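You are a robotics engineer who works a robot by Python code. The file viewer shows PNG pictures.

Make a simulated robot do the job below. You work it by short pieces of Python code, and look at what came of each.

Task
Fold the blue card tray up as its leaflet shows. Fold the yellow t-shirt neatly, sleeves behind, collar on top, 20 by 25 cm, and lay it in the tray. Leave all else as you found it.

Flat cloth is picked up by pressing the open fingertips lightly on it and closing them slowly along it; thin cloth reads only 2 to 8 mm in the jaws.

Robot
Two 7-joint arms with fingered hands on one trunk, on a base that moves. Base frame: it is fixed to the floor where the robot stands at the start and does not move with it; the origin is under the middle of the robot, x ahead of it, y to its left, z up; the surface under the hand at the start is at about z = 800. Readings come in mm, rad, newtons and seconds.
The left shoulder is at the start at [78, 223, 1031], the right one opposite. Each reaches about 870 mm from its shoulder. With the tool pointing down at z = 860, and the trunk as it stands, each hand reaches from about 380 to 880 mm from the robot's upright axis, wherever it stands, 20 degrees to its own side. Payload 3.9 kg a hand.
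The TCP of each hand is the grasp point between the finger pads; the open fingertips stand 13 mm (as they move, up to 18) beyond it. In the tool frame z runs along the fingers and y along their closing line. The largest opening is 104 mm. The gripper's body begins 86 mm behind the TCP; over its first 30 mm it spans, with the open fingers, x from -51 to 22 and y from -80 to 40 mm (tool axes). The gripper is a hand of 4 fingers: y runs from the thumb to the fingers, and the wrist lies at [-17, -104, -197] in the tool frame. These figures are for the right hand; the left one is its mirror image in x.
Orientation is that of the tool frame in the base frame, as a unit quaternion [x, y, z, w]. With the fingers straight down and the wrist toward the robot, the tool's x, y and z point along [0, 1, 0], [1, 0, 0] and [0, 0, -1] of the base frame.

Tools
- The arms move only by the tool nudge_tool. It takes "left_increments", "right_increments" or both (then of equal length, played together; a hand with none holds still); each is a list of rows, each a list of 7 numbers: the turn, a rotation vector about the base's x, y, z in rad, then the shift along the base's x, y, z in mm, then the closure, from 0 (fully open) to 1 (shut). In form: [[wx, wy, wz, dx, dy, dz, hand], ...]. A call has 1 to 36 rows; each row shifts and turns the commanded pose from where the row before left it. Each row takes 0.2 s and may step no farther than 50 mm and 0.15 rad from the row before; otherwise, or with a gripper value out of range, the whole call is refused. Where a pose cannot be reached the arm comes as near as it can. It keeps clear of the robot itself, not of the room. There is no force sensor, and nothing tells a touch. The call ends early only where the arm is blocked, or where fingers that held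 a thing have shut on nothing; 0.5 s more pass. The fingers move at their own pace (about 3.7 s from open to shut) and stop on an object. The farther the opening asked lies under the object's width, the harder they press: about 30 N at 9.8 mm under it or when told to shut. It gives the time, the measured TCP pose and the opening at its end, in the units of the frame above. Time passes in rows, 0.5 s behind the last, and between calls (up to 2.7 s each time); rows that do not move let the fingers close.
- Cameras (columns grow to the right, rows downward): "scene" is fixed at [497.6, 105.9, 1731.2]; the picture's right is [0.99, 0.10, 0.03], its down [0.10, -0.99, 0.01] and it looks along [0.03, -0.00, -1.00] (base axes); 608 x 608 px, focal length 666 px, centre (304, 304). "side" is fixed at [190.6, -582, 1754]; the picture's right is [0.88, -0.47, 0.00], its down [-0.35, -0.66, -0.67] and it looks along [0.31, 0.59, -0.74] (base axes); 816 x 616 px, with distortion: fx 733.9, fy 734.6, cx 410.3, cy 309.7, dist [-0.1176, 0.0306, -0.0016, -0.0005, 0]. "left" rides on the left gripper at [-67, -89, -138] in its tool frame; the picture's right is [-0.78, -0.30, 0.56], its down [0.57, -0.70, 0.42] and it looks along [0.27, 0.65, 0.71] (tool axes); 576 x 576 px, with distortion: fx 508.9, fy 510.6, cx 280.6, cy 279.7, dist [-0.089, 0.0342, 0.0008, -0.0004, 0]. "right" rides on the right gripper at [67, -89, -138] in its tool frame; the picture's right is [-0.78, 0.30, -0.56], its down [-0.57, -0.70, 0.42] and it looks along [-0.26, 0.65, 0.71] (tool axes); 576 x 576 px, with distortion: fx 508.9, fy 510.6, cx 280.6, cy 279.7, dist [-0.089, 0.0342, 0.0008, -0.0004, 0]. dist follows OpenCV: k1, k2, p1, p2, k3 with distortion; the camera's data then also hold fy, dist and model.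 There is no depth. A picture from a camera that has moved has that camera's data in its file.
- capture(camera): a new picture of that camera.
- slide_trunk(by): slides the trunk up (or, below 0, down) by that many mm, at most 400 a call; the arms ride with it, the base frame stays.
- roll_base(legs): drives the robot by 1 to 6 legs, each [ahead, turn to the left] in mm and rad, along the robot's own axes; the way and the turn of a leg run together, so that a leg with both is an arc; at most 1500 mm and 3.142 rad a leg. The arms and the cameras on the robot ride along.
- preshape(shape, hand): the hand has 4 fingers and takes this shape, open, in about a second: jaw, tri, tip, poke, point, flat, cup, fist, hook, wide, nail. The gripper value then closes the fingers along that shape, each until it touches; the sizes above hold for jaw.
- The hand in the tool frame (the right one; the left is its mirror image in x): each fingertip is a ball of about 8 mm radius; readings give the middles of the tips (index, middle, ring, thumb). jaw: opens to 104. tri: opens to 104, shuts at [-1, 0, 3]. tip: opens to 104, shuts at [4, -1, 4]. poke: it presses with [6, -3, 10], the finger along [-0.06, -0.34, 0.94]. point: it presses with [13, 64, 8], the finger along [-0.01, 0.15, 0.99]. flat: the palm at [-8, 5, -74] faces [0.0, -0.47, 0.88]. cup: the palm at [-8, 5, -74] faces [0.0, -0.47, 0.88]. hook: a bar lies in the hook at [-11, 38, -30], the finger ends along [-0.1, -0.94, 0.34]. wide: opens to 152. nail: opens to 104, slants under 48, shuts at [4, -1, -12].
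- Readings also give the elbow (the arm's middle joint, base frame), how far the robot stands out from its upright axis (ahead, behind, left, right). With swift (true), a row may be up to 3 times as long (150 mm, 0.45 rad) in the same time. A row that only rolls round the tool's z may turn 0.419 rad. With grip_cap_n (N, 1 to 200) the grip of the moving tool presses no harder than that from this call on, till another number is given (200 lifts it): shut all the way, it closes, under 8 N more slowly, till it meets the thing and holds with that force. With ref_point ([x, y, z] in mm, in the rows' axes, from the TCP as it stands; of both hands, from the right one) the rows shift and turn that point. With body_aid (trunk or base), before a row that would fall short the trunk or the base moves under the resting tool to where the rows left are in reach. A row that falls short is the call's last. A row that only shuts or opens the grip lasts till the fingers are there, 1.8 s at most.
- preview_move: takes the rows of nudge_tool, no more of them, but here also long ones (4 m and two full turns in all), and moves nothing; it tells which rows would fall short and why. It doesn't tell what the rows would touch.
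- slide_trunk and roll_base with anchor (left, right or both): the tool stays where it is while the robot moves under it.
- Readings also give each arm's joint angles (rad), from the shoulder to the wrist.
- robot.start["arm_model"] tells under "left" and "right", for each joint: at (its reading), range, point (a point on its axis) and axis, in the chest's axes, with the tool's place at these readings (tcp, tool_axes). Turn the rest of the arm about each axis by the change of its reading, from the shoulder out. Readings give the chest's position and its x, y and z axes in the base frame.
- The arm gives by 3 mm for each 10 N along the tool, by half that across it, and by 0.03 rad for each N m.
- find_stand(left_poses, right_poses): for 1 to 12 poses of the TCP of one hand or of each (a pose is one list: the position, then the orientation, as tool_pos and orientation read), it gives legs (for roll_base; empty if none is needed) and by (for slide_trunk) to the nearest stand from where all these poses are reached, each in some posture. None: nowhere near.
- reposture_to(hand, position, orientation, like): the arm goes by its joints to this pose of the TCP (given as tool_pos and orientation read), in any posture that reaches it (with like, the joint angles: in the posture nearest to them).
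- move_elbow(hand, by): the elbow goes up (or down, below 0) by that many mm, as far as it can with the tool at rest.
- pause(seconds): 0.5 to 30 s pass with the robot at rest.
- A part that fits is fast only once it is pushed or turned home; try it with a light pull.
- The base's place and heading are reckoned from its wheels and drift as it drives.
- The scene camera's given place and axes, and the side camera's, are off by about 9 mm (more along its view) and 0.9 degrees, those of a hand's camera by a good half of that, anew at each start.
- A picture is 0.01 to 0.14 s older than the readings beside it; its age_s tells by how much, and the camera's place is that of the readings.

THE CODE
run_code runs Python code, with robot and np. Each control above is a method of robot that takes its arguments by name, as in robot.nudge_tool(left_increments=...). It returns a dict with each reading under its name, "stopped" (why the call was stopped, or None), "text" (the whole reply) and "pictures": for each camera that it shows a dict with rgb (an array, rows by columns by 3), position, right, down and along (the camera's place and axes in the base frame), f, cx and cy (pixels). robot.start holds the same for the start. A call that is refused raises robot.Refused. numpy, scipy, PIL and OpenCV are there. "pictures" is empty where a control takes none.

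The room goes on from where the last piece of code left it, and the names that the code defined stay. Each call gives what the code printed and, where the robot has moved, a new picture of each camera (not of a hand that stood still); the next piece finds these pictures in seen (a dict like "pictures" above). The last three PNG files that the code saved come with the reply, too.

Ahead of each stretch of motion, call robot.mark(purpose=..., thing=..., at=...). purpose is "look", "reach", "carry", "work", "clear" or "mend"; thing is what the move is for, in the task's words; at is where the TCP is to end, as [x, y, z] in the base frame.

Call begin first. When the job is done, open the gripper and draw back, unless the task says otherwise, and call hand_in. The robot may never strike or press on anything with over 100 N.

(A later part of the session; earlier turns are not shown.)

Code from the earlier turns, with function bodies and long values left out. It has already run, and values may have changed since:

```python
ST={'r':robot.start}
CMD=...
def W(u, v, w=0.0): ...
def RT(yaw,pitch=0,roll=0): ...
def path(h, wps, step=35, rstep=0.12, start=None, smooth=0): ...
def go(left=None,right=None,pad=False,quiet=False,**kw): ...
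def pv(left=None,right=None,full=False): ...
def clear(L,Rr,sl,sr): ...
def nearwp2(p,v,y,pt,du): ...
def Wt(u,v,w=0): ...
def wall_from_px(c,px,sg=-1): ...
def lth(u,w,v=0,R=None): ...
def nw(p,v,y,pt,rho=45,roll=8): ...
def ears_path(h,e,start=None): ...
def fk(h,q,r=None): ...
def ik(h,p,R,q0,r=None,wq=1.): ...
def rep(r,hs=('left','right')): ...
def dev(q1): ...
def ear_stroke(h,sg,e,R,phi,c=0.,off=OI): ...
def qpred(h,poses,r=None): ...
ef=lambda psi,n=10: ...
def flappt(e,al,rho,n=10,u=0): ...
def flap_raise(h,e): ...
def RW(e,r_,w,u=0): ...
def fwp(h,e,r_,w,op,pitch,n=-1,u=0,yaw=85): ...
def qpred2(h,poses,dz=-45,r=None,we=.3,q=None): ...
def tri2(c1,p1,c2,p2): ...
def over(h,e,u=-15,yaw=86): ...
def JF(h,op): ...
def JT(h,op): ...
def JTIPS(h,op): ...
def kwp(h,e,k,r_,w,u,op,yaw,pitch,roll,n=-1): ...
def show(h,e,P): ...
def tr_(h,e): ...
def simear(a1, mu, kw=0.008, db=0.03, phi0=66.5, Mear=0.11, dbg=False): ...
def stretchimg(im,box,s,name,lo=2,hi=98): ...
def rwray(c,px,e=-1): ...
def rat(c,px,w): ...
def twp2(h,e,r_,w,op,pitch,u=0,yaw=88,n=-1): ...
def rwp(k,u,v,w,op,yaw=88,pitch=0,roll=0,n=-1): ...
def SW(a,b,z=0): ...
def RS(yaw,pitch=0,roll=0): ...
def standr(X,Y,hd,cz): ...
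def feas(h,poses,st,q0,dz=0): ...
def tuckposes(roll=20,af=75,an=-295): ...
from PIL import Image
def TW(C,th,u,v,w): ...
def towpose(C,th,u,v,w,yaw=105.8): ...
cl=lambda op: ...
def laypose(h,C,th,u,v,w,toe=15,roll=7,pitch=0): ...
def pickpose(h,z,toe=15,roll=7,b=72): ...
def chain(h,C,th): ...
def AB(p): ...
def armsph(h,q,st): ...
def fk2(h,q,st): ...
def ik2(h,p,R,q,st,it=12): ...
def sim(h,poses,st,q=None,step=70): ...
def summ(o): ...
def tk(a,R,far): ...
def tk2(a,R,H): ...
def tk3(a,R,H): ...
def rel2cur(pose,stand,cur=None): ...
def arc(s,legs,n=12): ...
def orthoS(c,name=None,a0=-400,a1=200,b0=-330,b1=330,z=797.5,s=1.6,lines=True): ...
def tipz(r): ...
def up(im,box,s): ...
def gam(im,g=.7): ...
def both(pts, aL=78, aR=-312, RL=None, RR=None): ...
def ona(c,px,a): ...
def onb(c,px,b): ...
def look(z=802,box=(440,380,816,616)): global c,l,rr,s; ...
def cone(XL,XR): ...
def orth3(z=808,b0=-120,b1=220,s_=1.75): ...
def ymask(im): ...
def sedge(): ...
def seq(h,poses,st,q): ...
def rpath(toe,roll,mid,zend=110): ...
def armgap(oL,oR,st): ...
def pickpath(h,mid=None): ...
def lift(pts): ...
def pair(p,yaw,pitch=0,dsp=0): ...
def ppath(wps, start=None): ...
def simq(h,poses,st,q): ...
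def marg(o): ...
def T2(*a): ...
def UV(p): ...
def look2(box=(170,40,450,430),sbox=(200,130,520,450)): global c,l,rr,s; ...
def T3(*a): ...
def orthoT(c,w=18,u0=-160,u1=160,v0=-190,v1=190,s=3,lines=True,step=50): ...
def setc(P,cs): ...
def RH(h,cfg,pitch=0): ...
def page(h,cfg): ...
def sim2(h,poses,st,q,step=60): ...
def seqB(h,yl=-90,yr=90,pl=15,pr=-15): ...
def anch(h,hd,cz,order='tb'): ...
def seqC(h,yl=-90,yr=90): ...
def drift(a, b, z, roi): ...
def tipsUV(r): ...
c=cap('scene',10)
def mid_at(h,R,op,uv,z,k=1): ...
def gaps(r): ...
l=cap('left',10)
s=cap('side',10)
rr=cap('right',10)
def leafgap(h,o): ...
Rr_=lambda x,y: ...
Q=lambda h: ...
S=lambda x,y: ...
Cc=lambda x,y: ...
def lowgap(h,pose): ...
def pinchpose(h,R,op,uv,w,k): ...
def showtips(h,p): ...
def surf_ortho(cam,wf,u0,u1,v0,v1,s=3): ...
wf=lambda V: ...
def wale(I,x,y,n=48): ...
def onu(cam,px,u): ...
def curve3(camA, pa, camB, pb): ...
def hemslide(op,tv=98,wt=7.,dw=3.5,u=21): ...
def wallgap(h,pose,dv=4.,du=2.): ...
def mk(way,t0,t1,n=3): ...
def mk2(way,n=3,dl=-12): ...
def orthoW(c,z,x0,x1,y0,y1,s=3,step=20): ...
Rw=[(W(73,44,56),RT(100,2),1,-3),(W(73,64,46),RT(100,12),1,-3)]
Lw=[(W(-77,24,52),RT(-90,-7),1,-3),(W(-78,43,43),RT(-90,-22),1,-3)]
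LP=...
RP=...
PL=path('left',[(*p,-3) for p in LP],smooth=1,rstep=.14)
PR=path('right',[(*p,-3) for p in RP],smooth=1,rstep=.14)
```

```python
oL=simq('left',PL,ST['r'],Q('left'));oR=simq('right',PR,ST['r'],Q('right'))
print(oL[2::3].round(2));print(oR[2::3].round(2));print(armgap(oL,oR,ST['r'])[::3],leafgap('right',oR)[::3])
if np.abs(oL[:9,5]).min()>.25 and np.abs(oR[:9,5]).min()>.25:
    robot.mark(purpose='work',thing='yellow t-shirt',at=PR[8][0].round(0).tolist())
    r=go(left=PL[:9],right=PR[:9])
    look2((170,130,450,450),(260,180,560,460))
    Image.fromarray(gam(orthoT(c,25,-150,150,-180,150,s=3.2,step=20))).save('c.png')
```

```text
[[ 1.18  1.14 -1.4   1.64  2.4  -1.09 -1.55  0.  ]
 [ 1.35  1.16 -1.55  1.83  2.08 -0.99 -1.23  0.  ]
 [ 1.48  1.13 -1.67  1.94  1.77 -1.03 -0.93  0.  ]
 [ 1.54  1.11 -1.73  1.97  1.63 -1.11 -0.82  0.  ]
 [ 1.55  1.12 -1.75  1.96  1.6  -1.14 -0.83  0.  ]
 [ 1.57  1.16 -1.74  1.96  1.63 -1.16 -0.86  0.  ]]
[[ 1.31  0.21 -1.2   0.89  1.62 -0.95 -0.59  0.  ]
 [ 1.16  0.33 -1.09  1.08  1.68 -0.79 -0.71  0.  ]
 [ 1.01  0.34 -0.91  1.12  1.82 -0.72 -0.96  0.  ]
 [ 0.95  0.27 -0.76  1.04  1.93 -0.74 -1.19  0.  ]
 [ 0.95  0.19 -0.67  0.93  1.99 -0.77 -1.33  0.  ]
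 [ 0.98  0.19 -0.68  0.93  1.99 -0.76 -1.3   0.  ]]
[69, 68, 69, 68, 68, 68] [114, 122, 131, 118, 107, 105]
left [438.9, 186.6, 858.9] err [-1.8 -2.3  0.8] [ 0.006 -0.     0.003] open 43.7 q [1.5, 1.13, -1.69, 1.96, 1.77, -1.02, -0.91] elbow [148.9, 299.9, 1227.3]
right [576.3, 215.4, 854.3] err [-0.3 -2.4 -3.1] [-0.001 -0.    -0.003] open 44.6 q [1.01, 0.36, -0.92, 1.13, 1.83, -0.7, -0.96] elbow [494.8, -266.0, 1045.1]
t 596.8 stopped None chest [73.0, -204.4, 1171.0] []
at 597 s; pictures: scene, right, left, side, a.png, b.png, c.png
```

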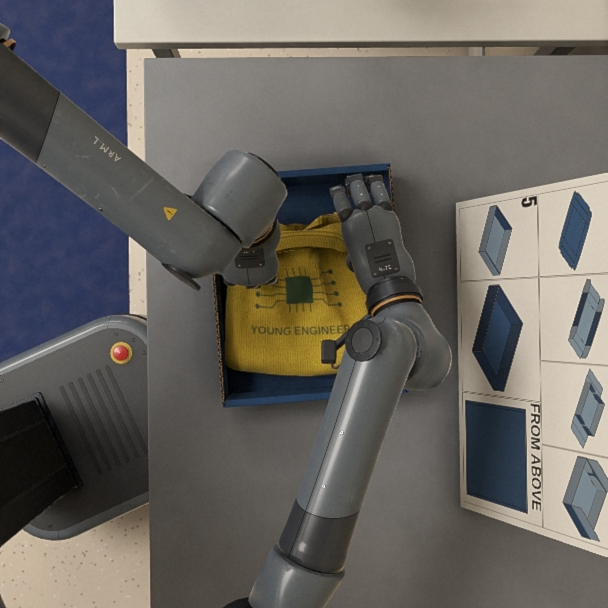

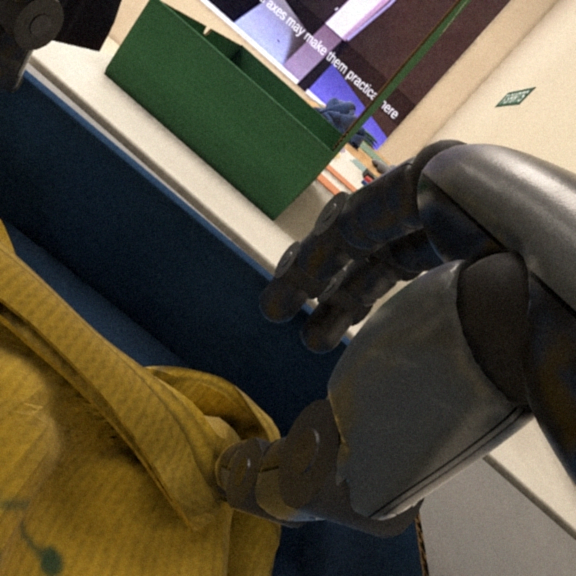

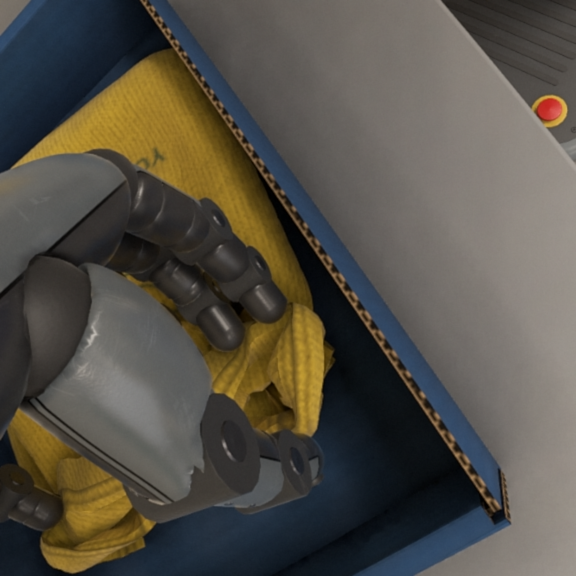

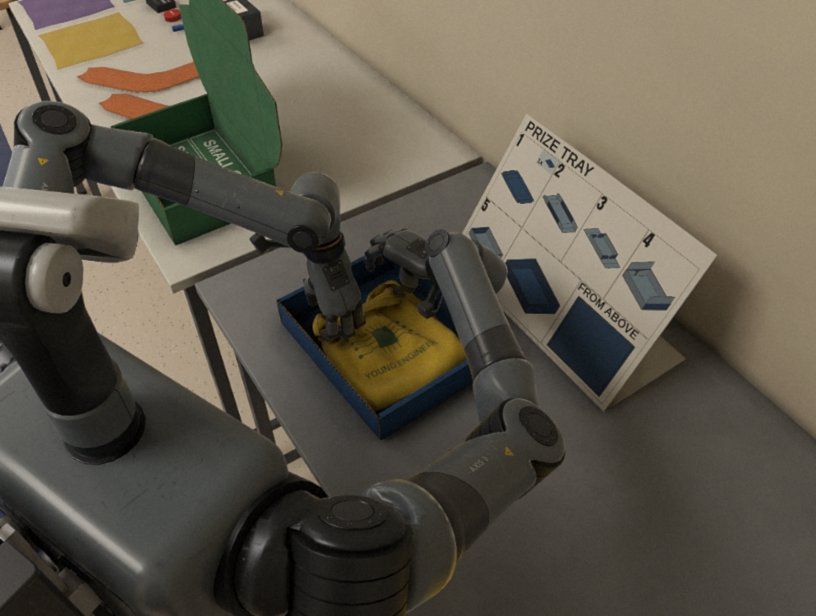

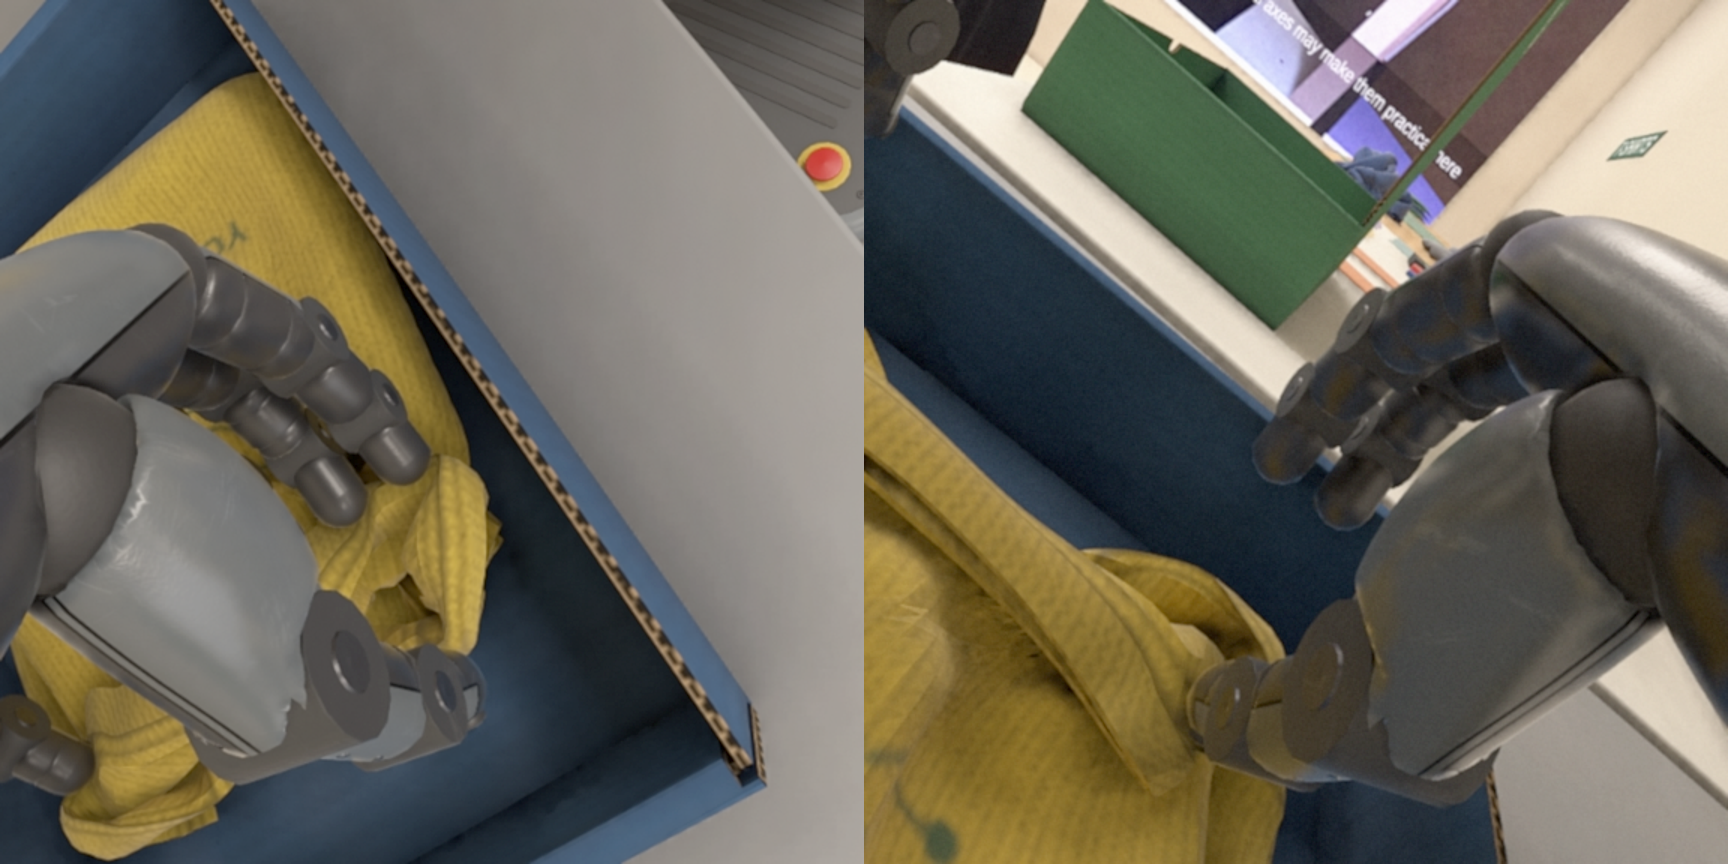

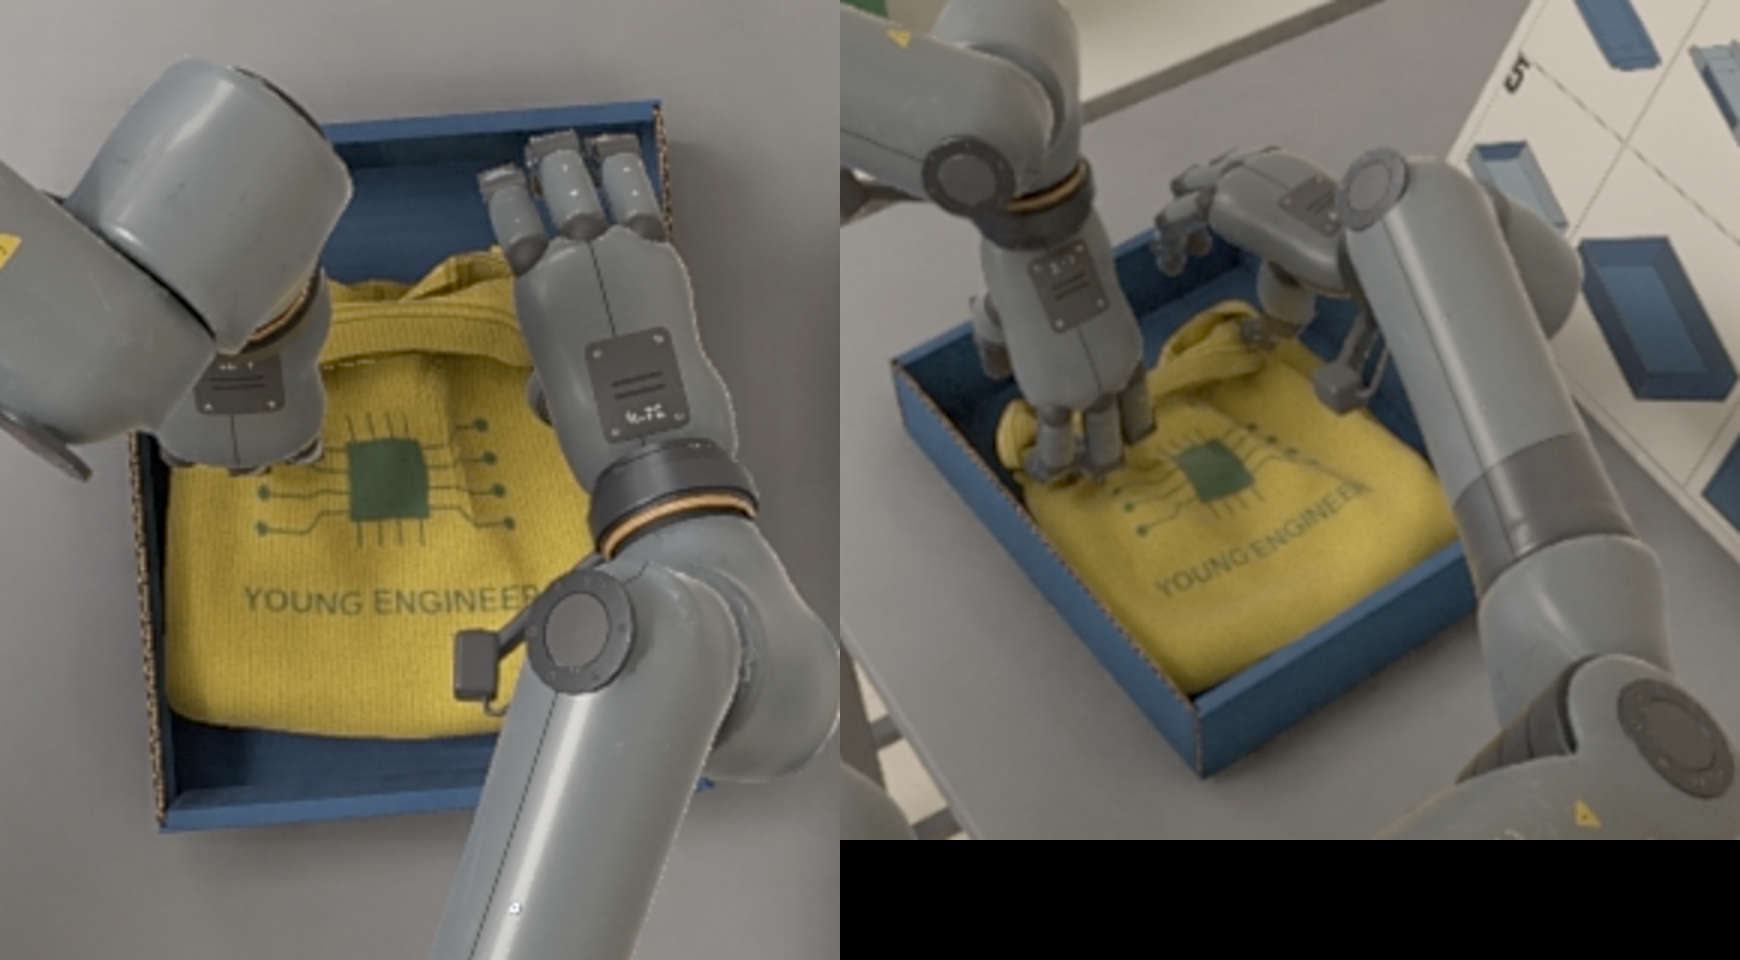

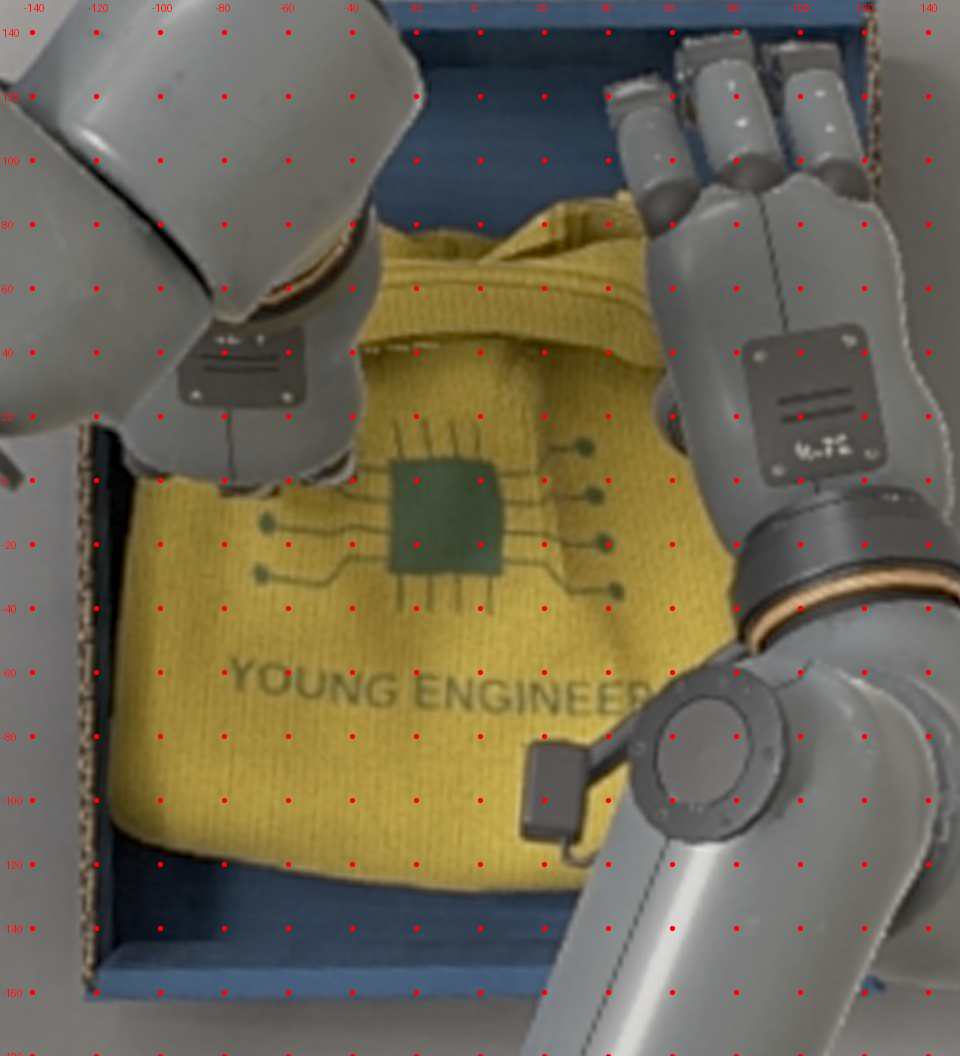

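```python
Image.fromarray(gam(up(rr['rgb'],(0,200,376,576),3.4),.55)).save('a.png')
Image.fromarray(gam(up(l['rgb'],(0,250,400,576),3.6),.8)).save('b.png')
Image.fromarray(gam(up(s['rgb'],(300,255,460,385),9),.6)).save('c.png')
print(tipsUV(ST['r']))
```

```text
left tips u,v,z [[-87.4, 45.0, 842.2], [-66.6, 44.8, 842.8], [-46.1, 44.1, 845.0], [-78.0, 100.5, 869.2]]
right tips u,v,z [[47.1, 108.7, 864.5], [67.6, 111.7, 863.5], [90.3, 114.7, 868.6], [67.0, 55.4, 837.1]]
None
at 597 s; pictures: a.png, b.png, c.png
```

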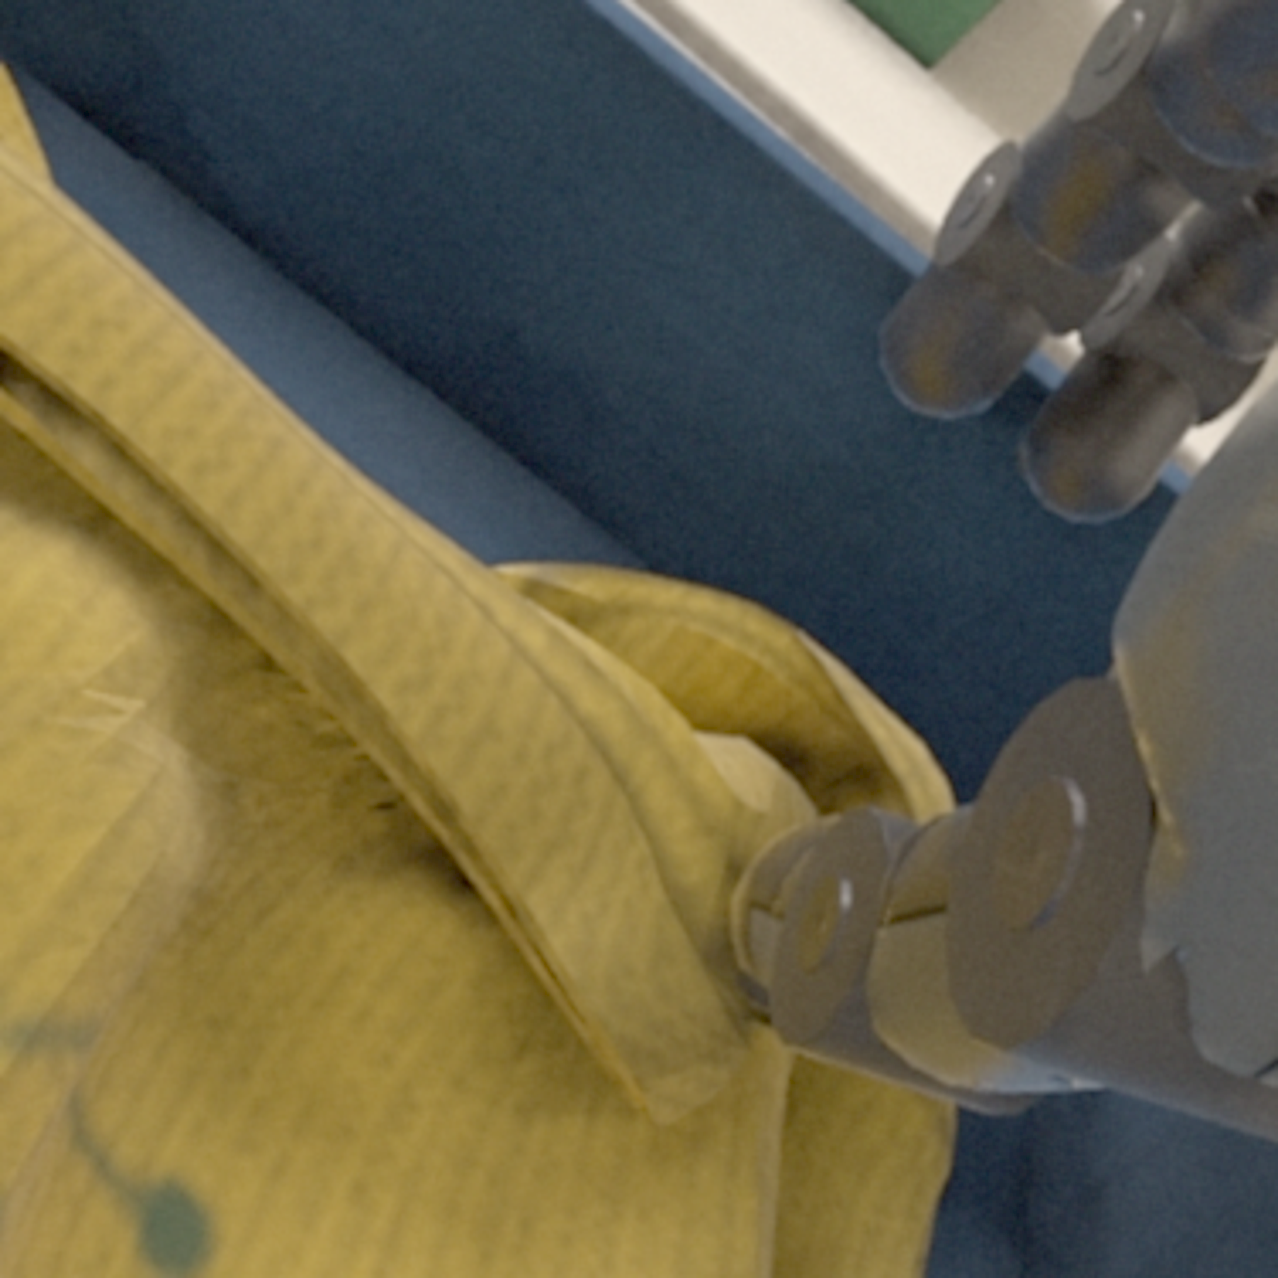

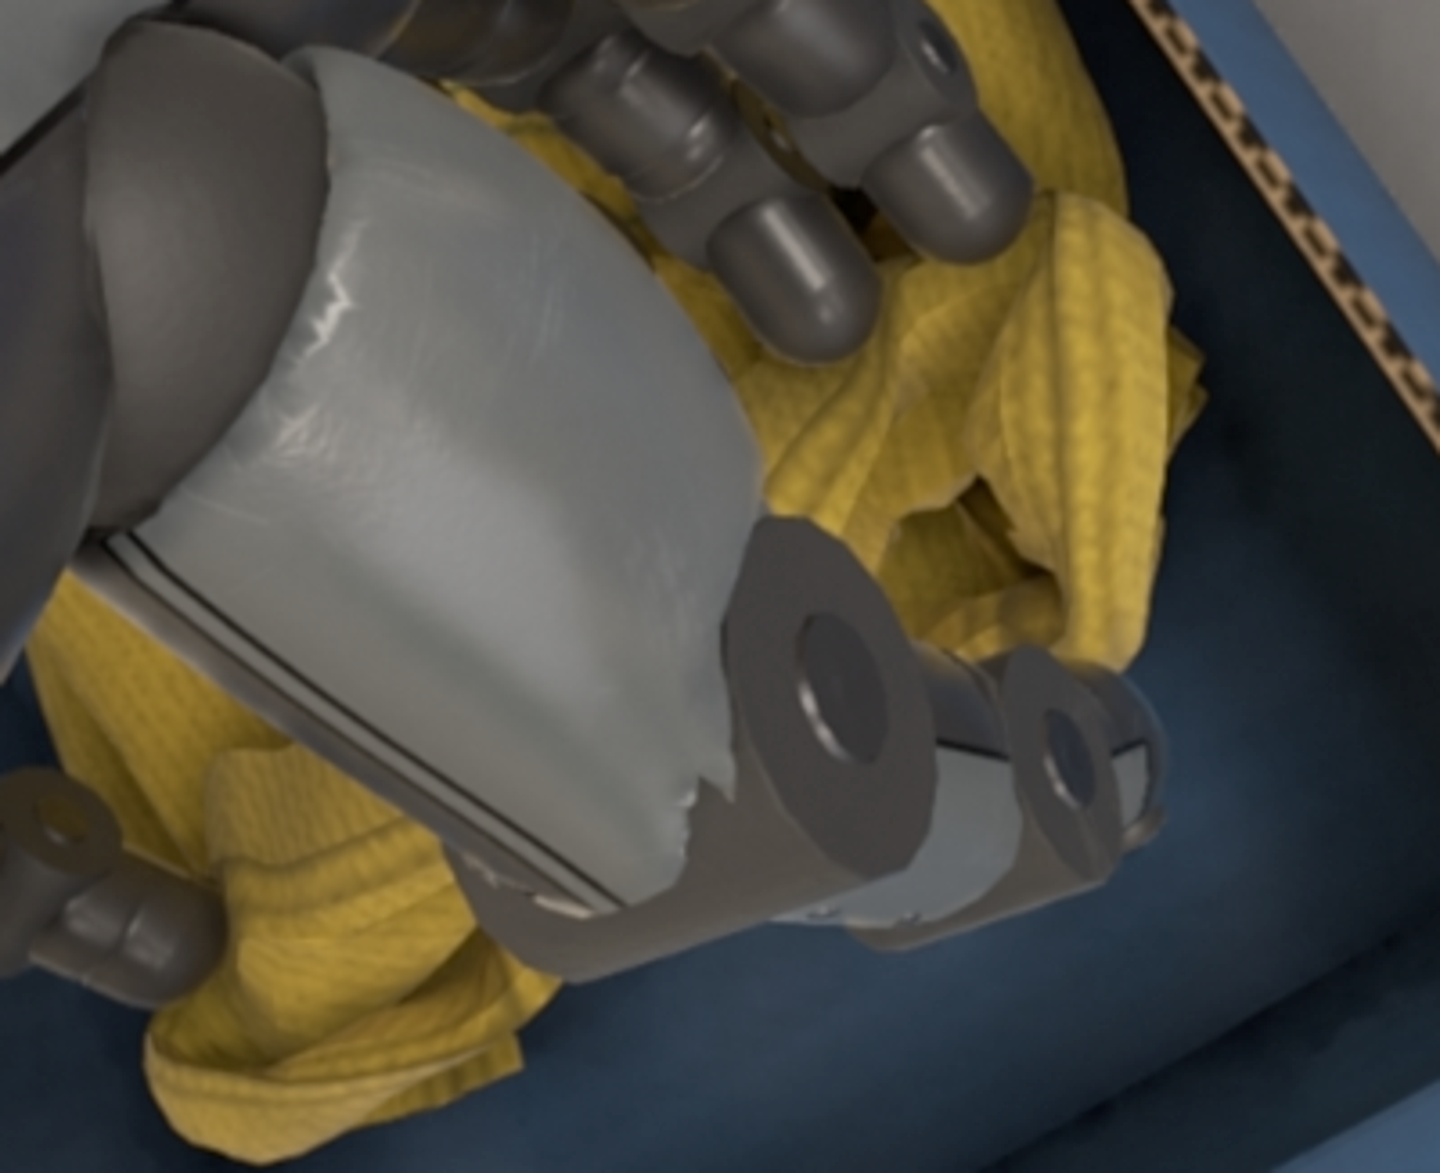

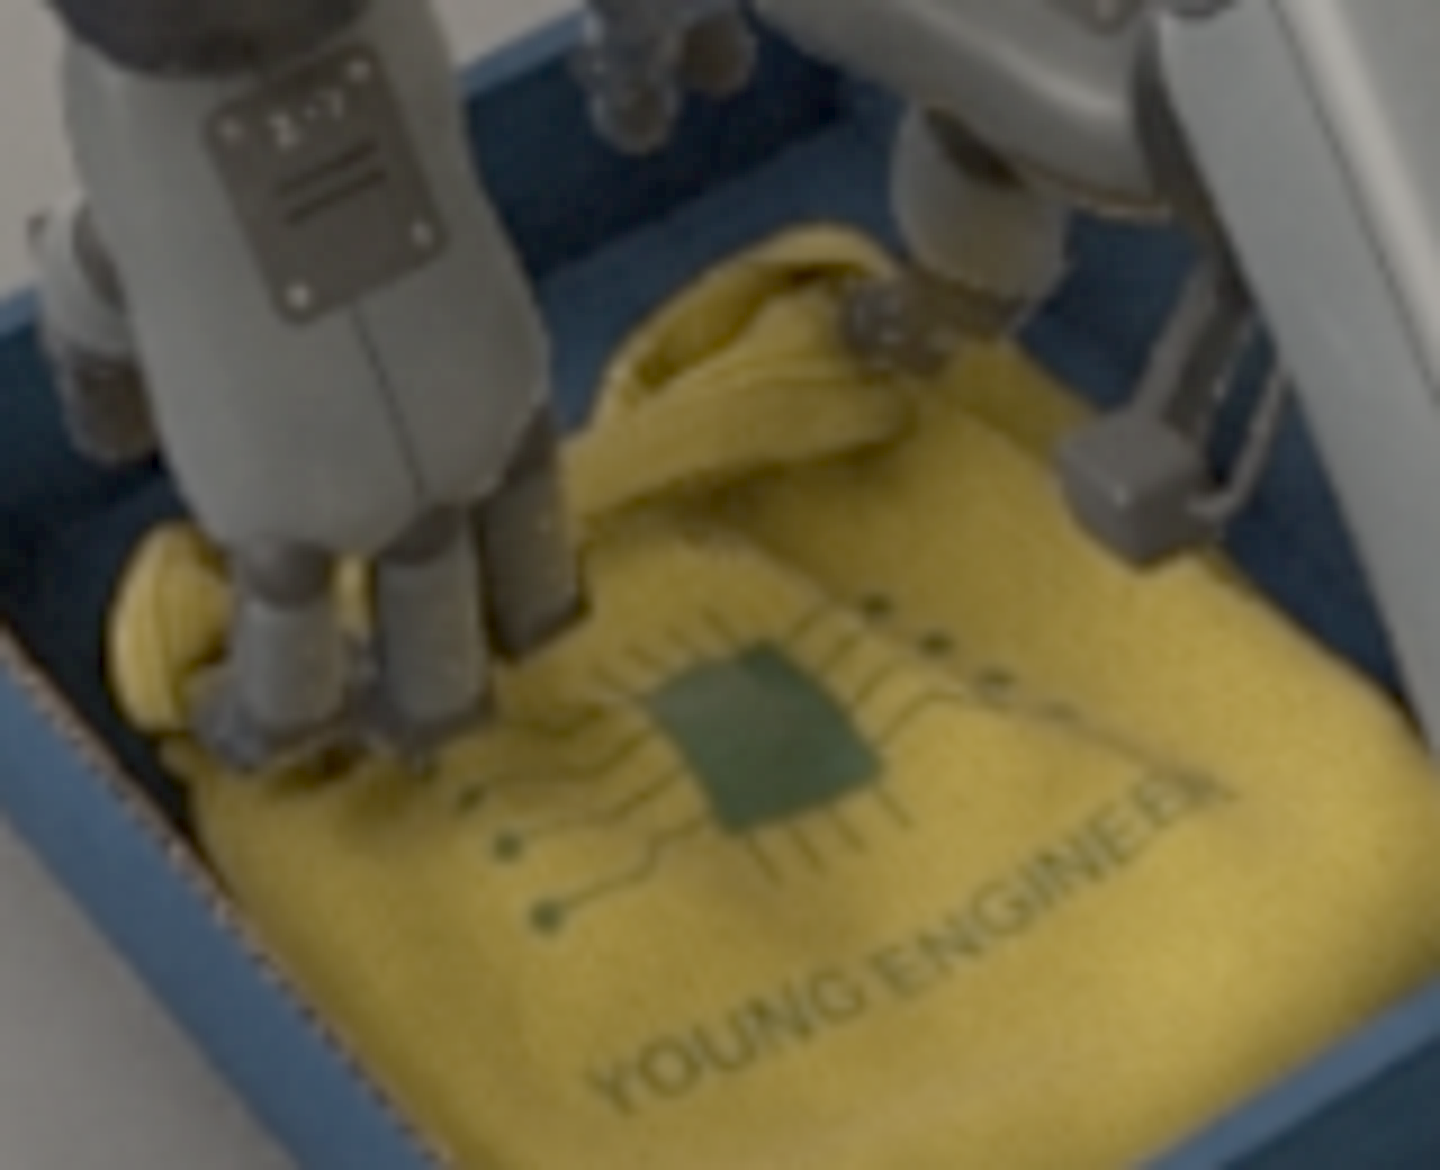

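```python
Image.fromarray(gam(up(c['rgb'],(250,200,370,320),9),.8)).save('a.png')
Image.fromarray(np.hstack([gam(orthoT(l,30,-130,110,-20,130,s=3.5,step=20)),gam(orthoT(rr,30,-130,110,-20,130,s=3.5,step=20),.55)])).save('b.png')
Image.fromarray(np.hstack([gam(orthoT(s,30,-130,110,-20,130,s=3.5,step=20),.6),gam(orthoT(c,30,-130,110,-20,130,s=3.5,step=20))])).save('c.png')
```

```text
at 597 s; pictures: a.png, b.png, c.png
```

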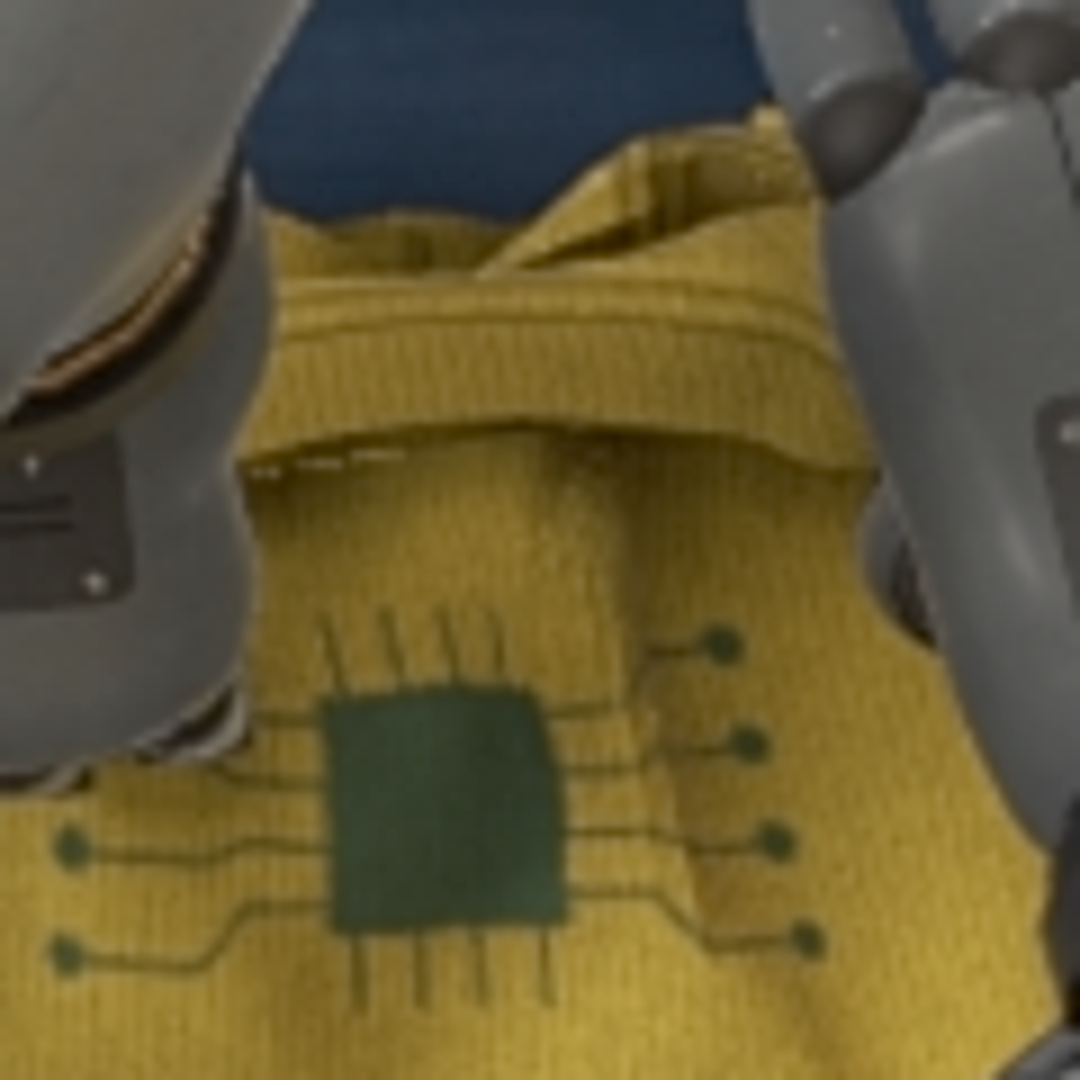

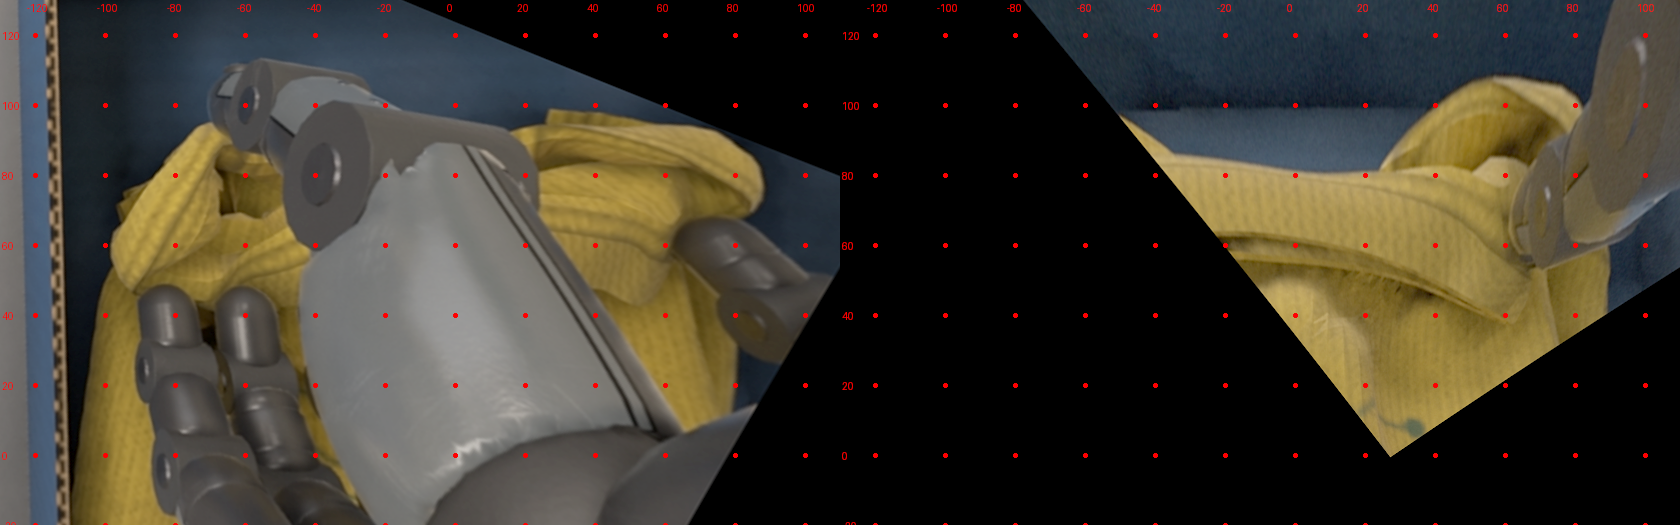

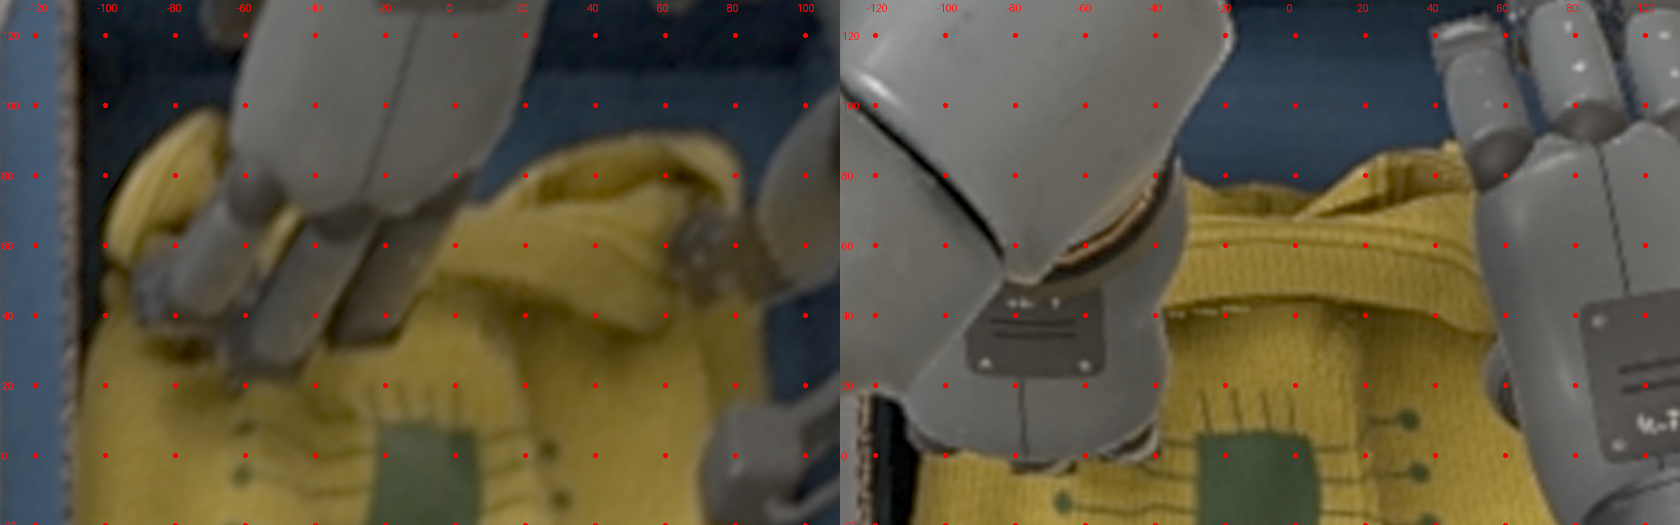

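```python
LP=[pinchpose('left',RT(-90,p),op,(u,v),w,'fing') for u,v,w,p,op in ((-76,62,41,33,56),(-76,82,37,40,66),(-76,102,32,42,68))]
RP=[pinchpose('right',RT(100,p),op,(u,v),w,'thumb') for u,v,w,p,op in ((65,68,41,-35,58),(64,85,37,-42,68),(64,102,33,-44,70))]
PL=path('left',[(*p,-3) for p in LP],smooth=1,rstep=.14);PR=path('right',[(*p,-3) for p in RP],smooth=1,rstep=.14)
gl=[min(wallgap('left',p)) for p in PL];gr=[min(wallgap('right',p)) for p in PR];print(gl,gr,clear(PL,PR,'jaw','jaw'))
if min(gl+gr)>=6:
    robot.mark(purpose='work',thing='yellow t-shirt',at=PR[-1][0].round(0).tolist())
    r=go(left=PL,right=PR)
    look2((170,130,450,450),(260,180,560,460))
    Image.fromarray(gam(orthoT(c,25,-150,150,-180,150,s=3.2,step=20))).save('c.png')
```

```text
[18, 18, 18, 17, 17, 17, 17, 17, 17] [12, 11, 13, 15, 18, 21, 22, 20, 17] [69, 69, 68, 68, 68, 68, 68, 69, 69]
left [429.9, 243.0, 861.6] err [-2.5 -1.9  1.1] [ 0.005 -0.001  0.002] open 67.1 q [1.57, 1.11, -1.82, 1.97, 1.52, -1.13, -0.77] elbow [157.0, 294.9, 1238.1]
right [565.8, 260.9, 858.7] err [-1.2 -2.2 -2.7] [-0.001 -0.003  0.002] open 70.0 q [0.96, 0.11, -0.6, 0.78, 2.02, -0.82, -1.47] elbow [456.1, -217.0, 1024.0]
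t 599.2 stopped None chest [73.0, -204.5, 1170.0] []
at 599 s; pictures: scene, right, left, side, a.png, b.png, c.png
```

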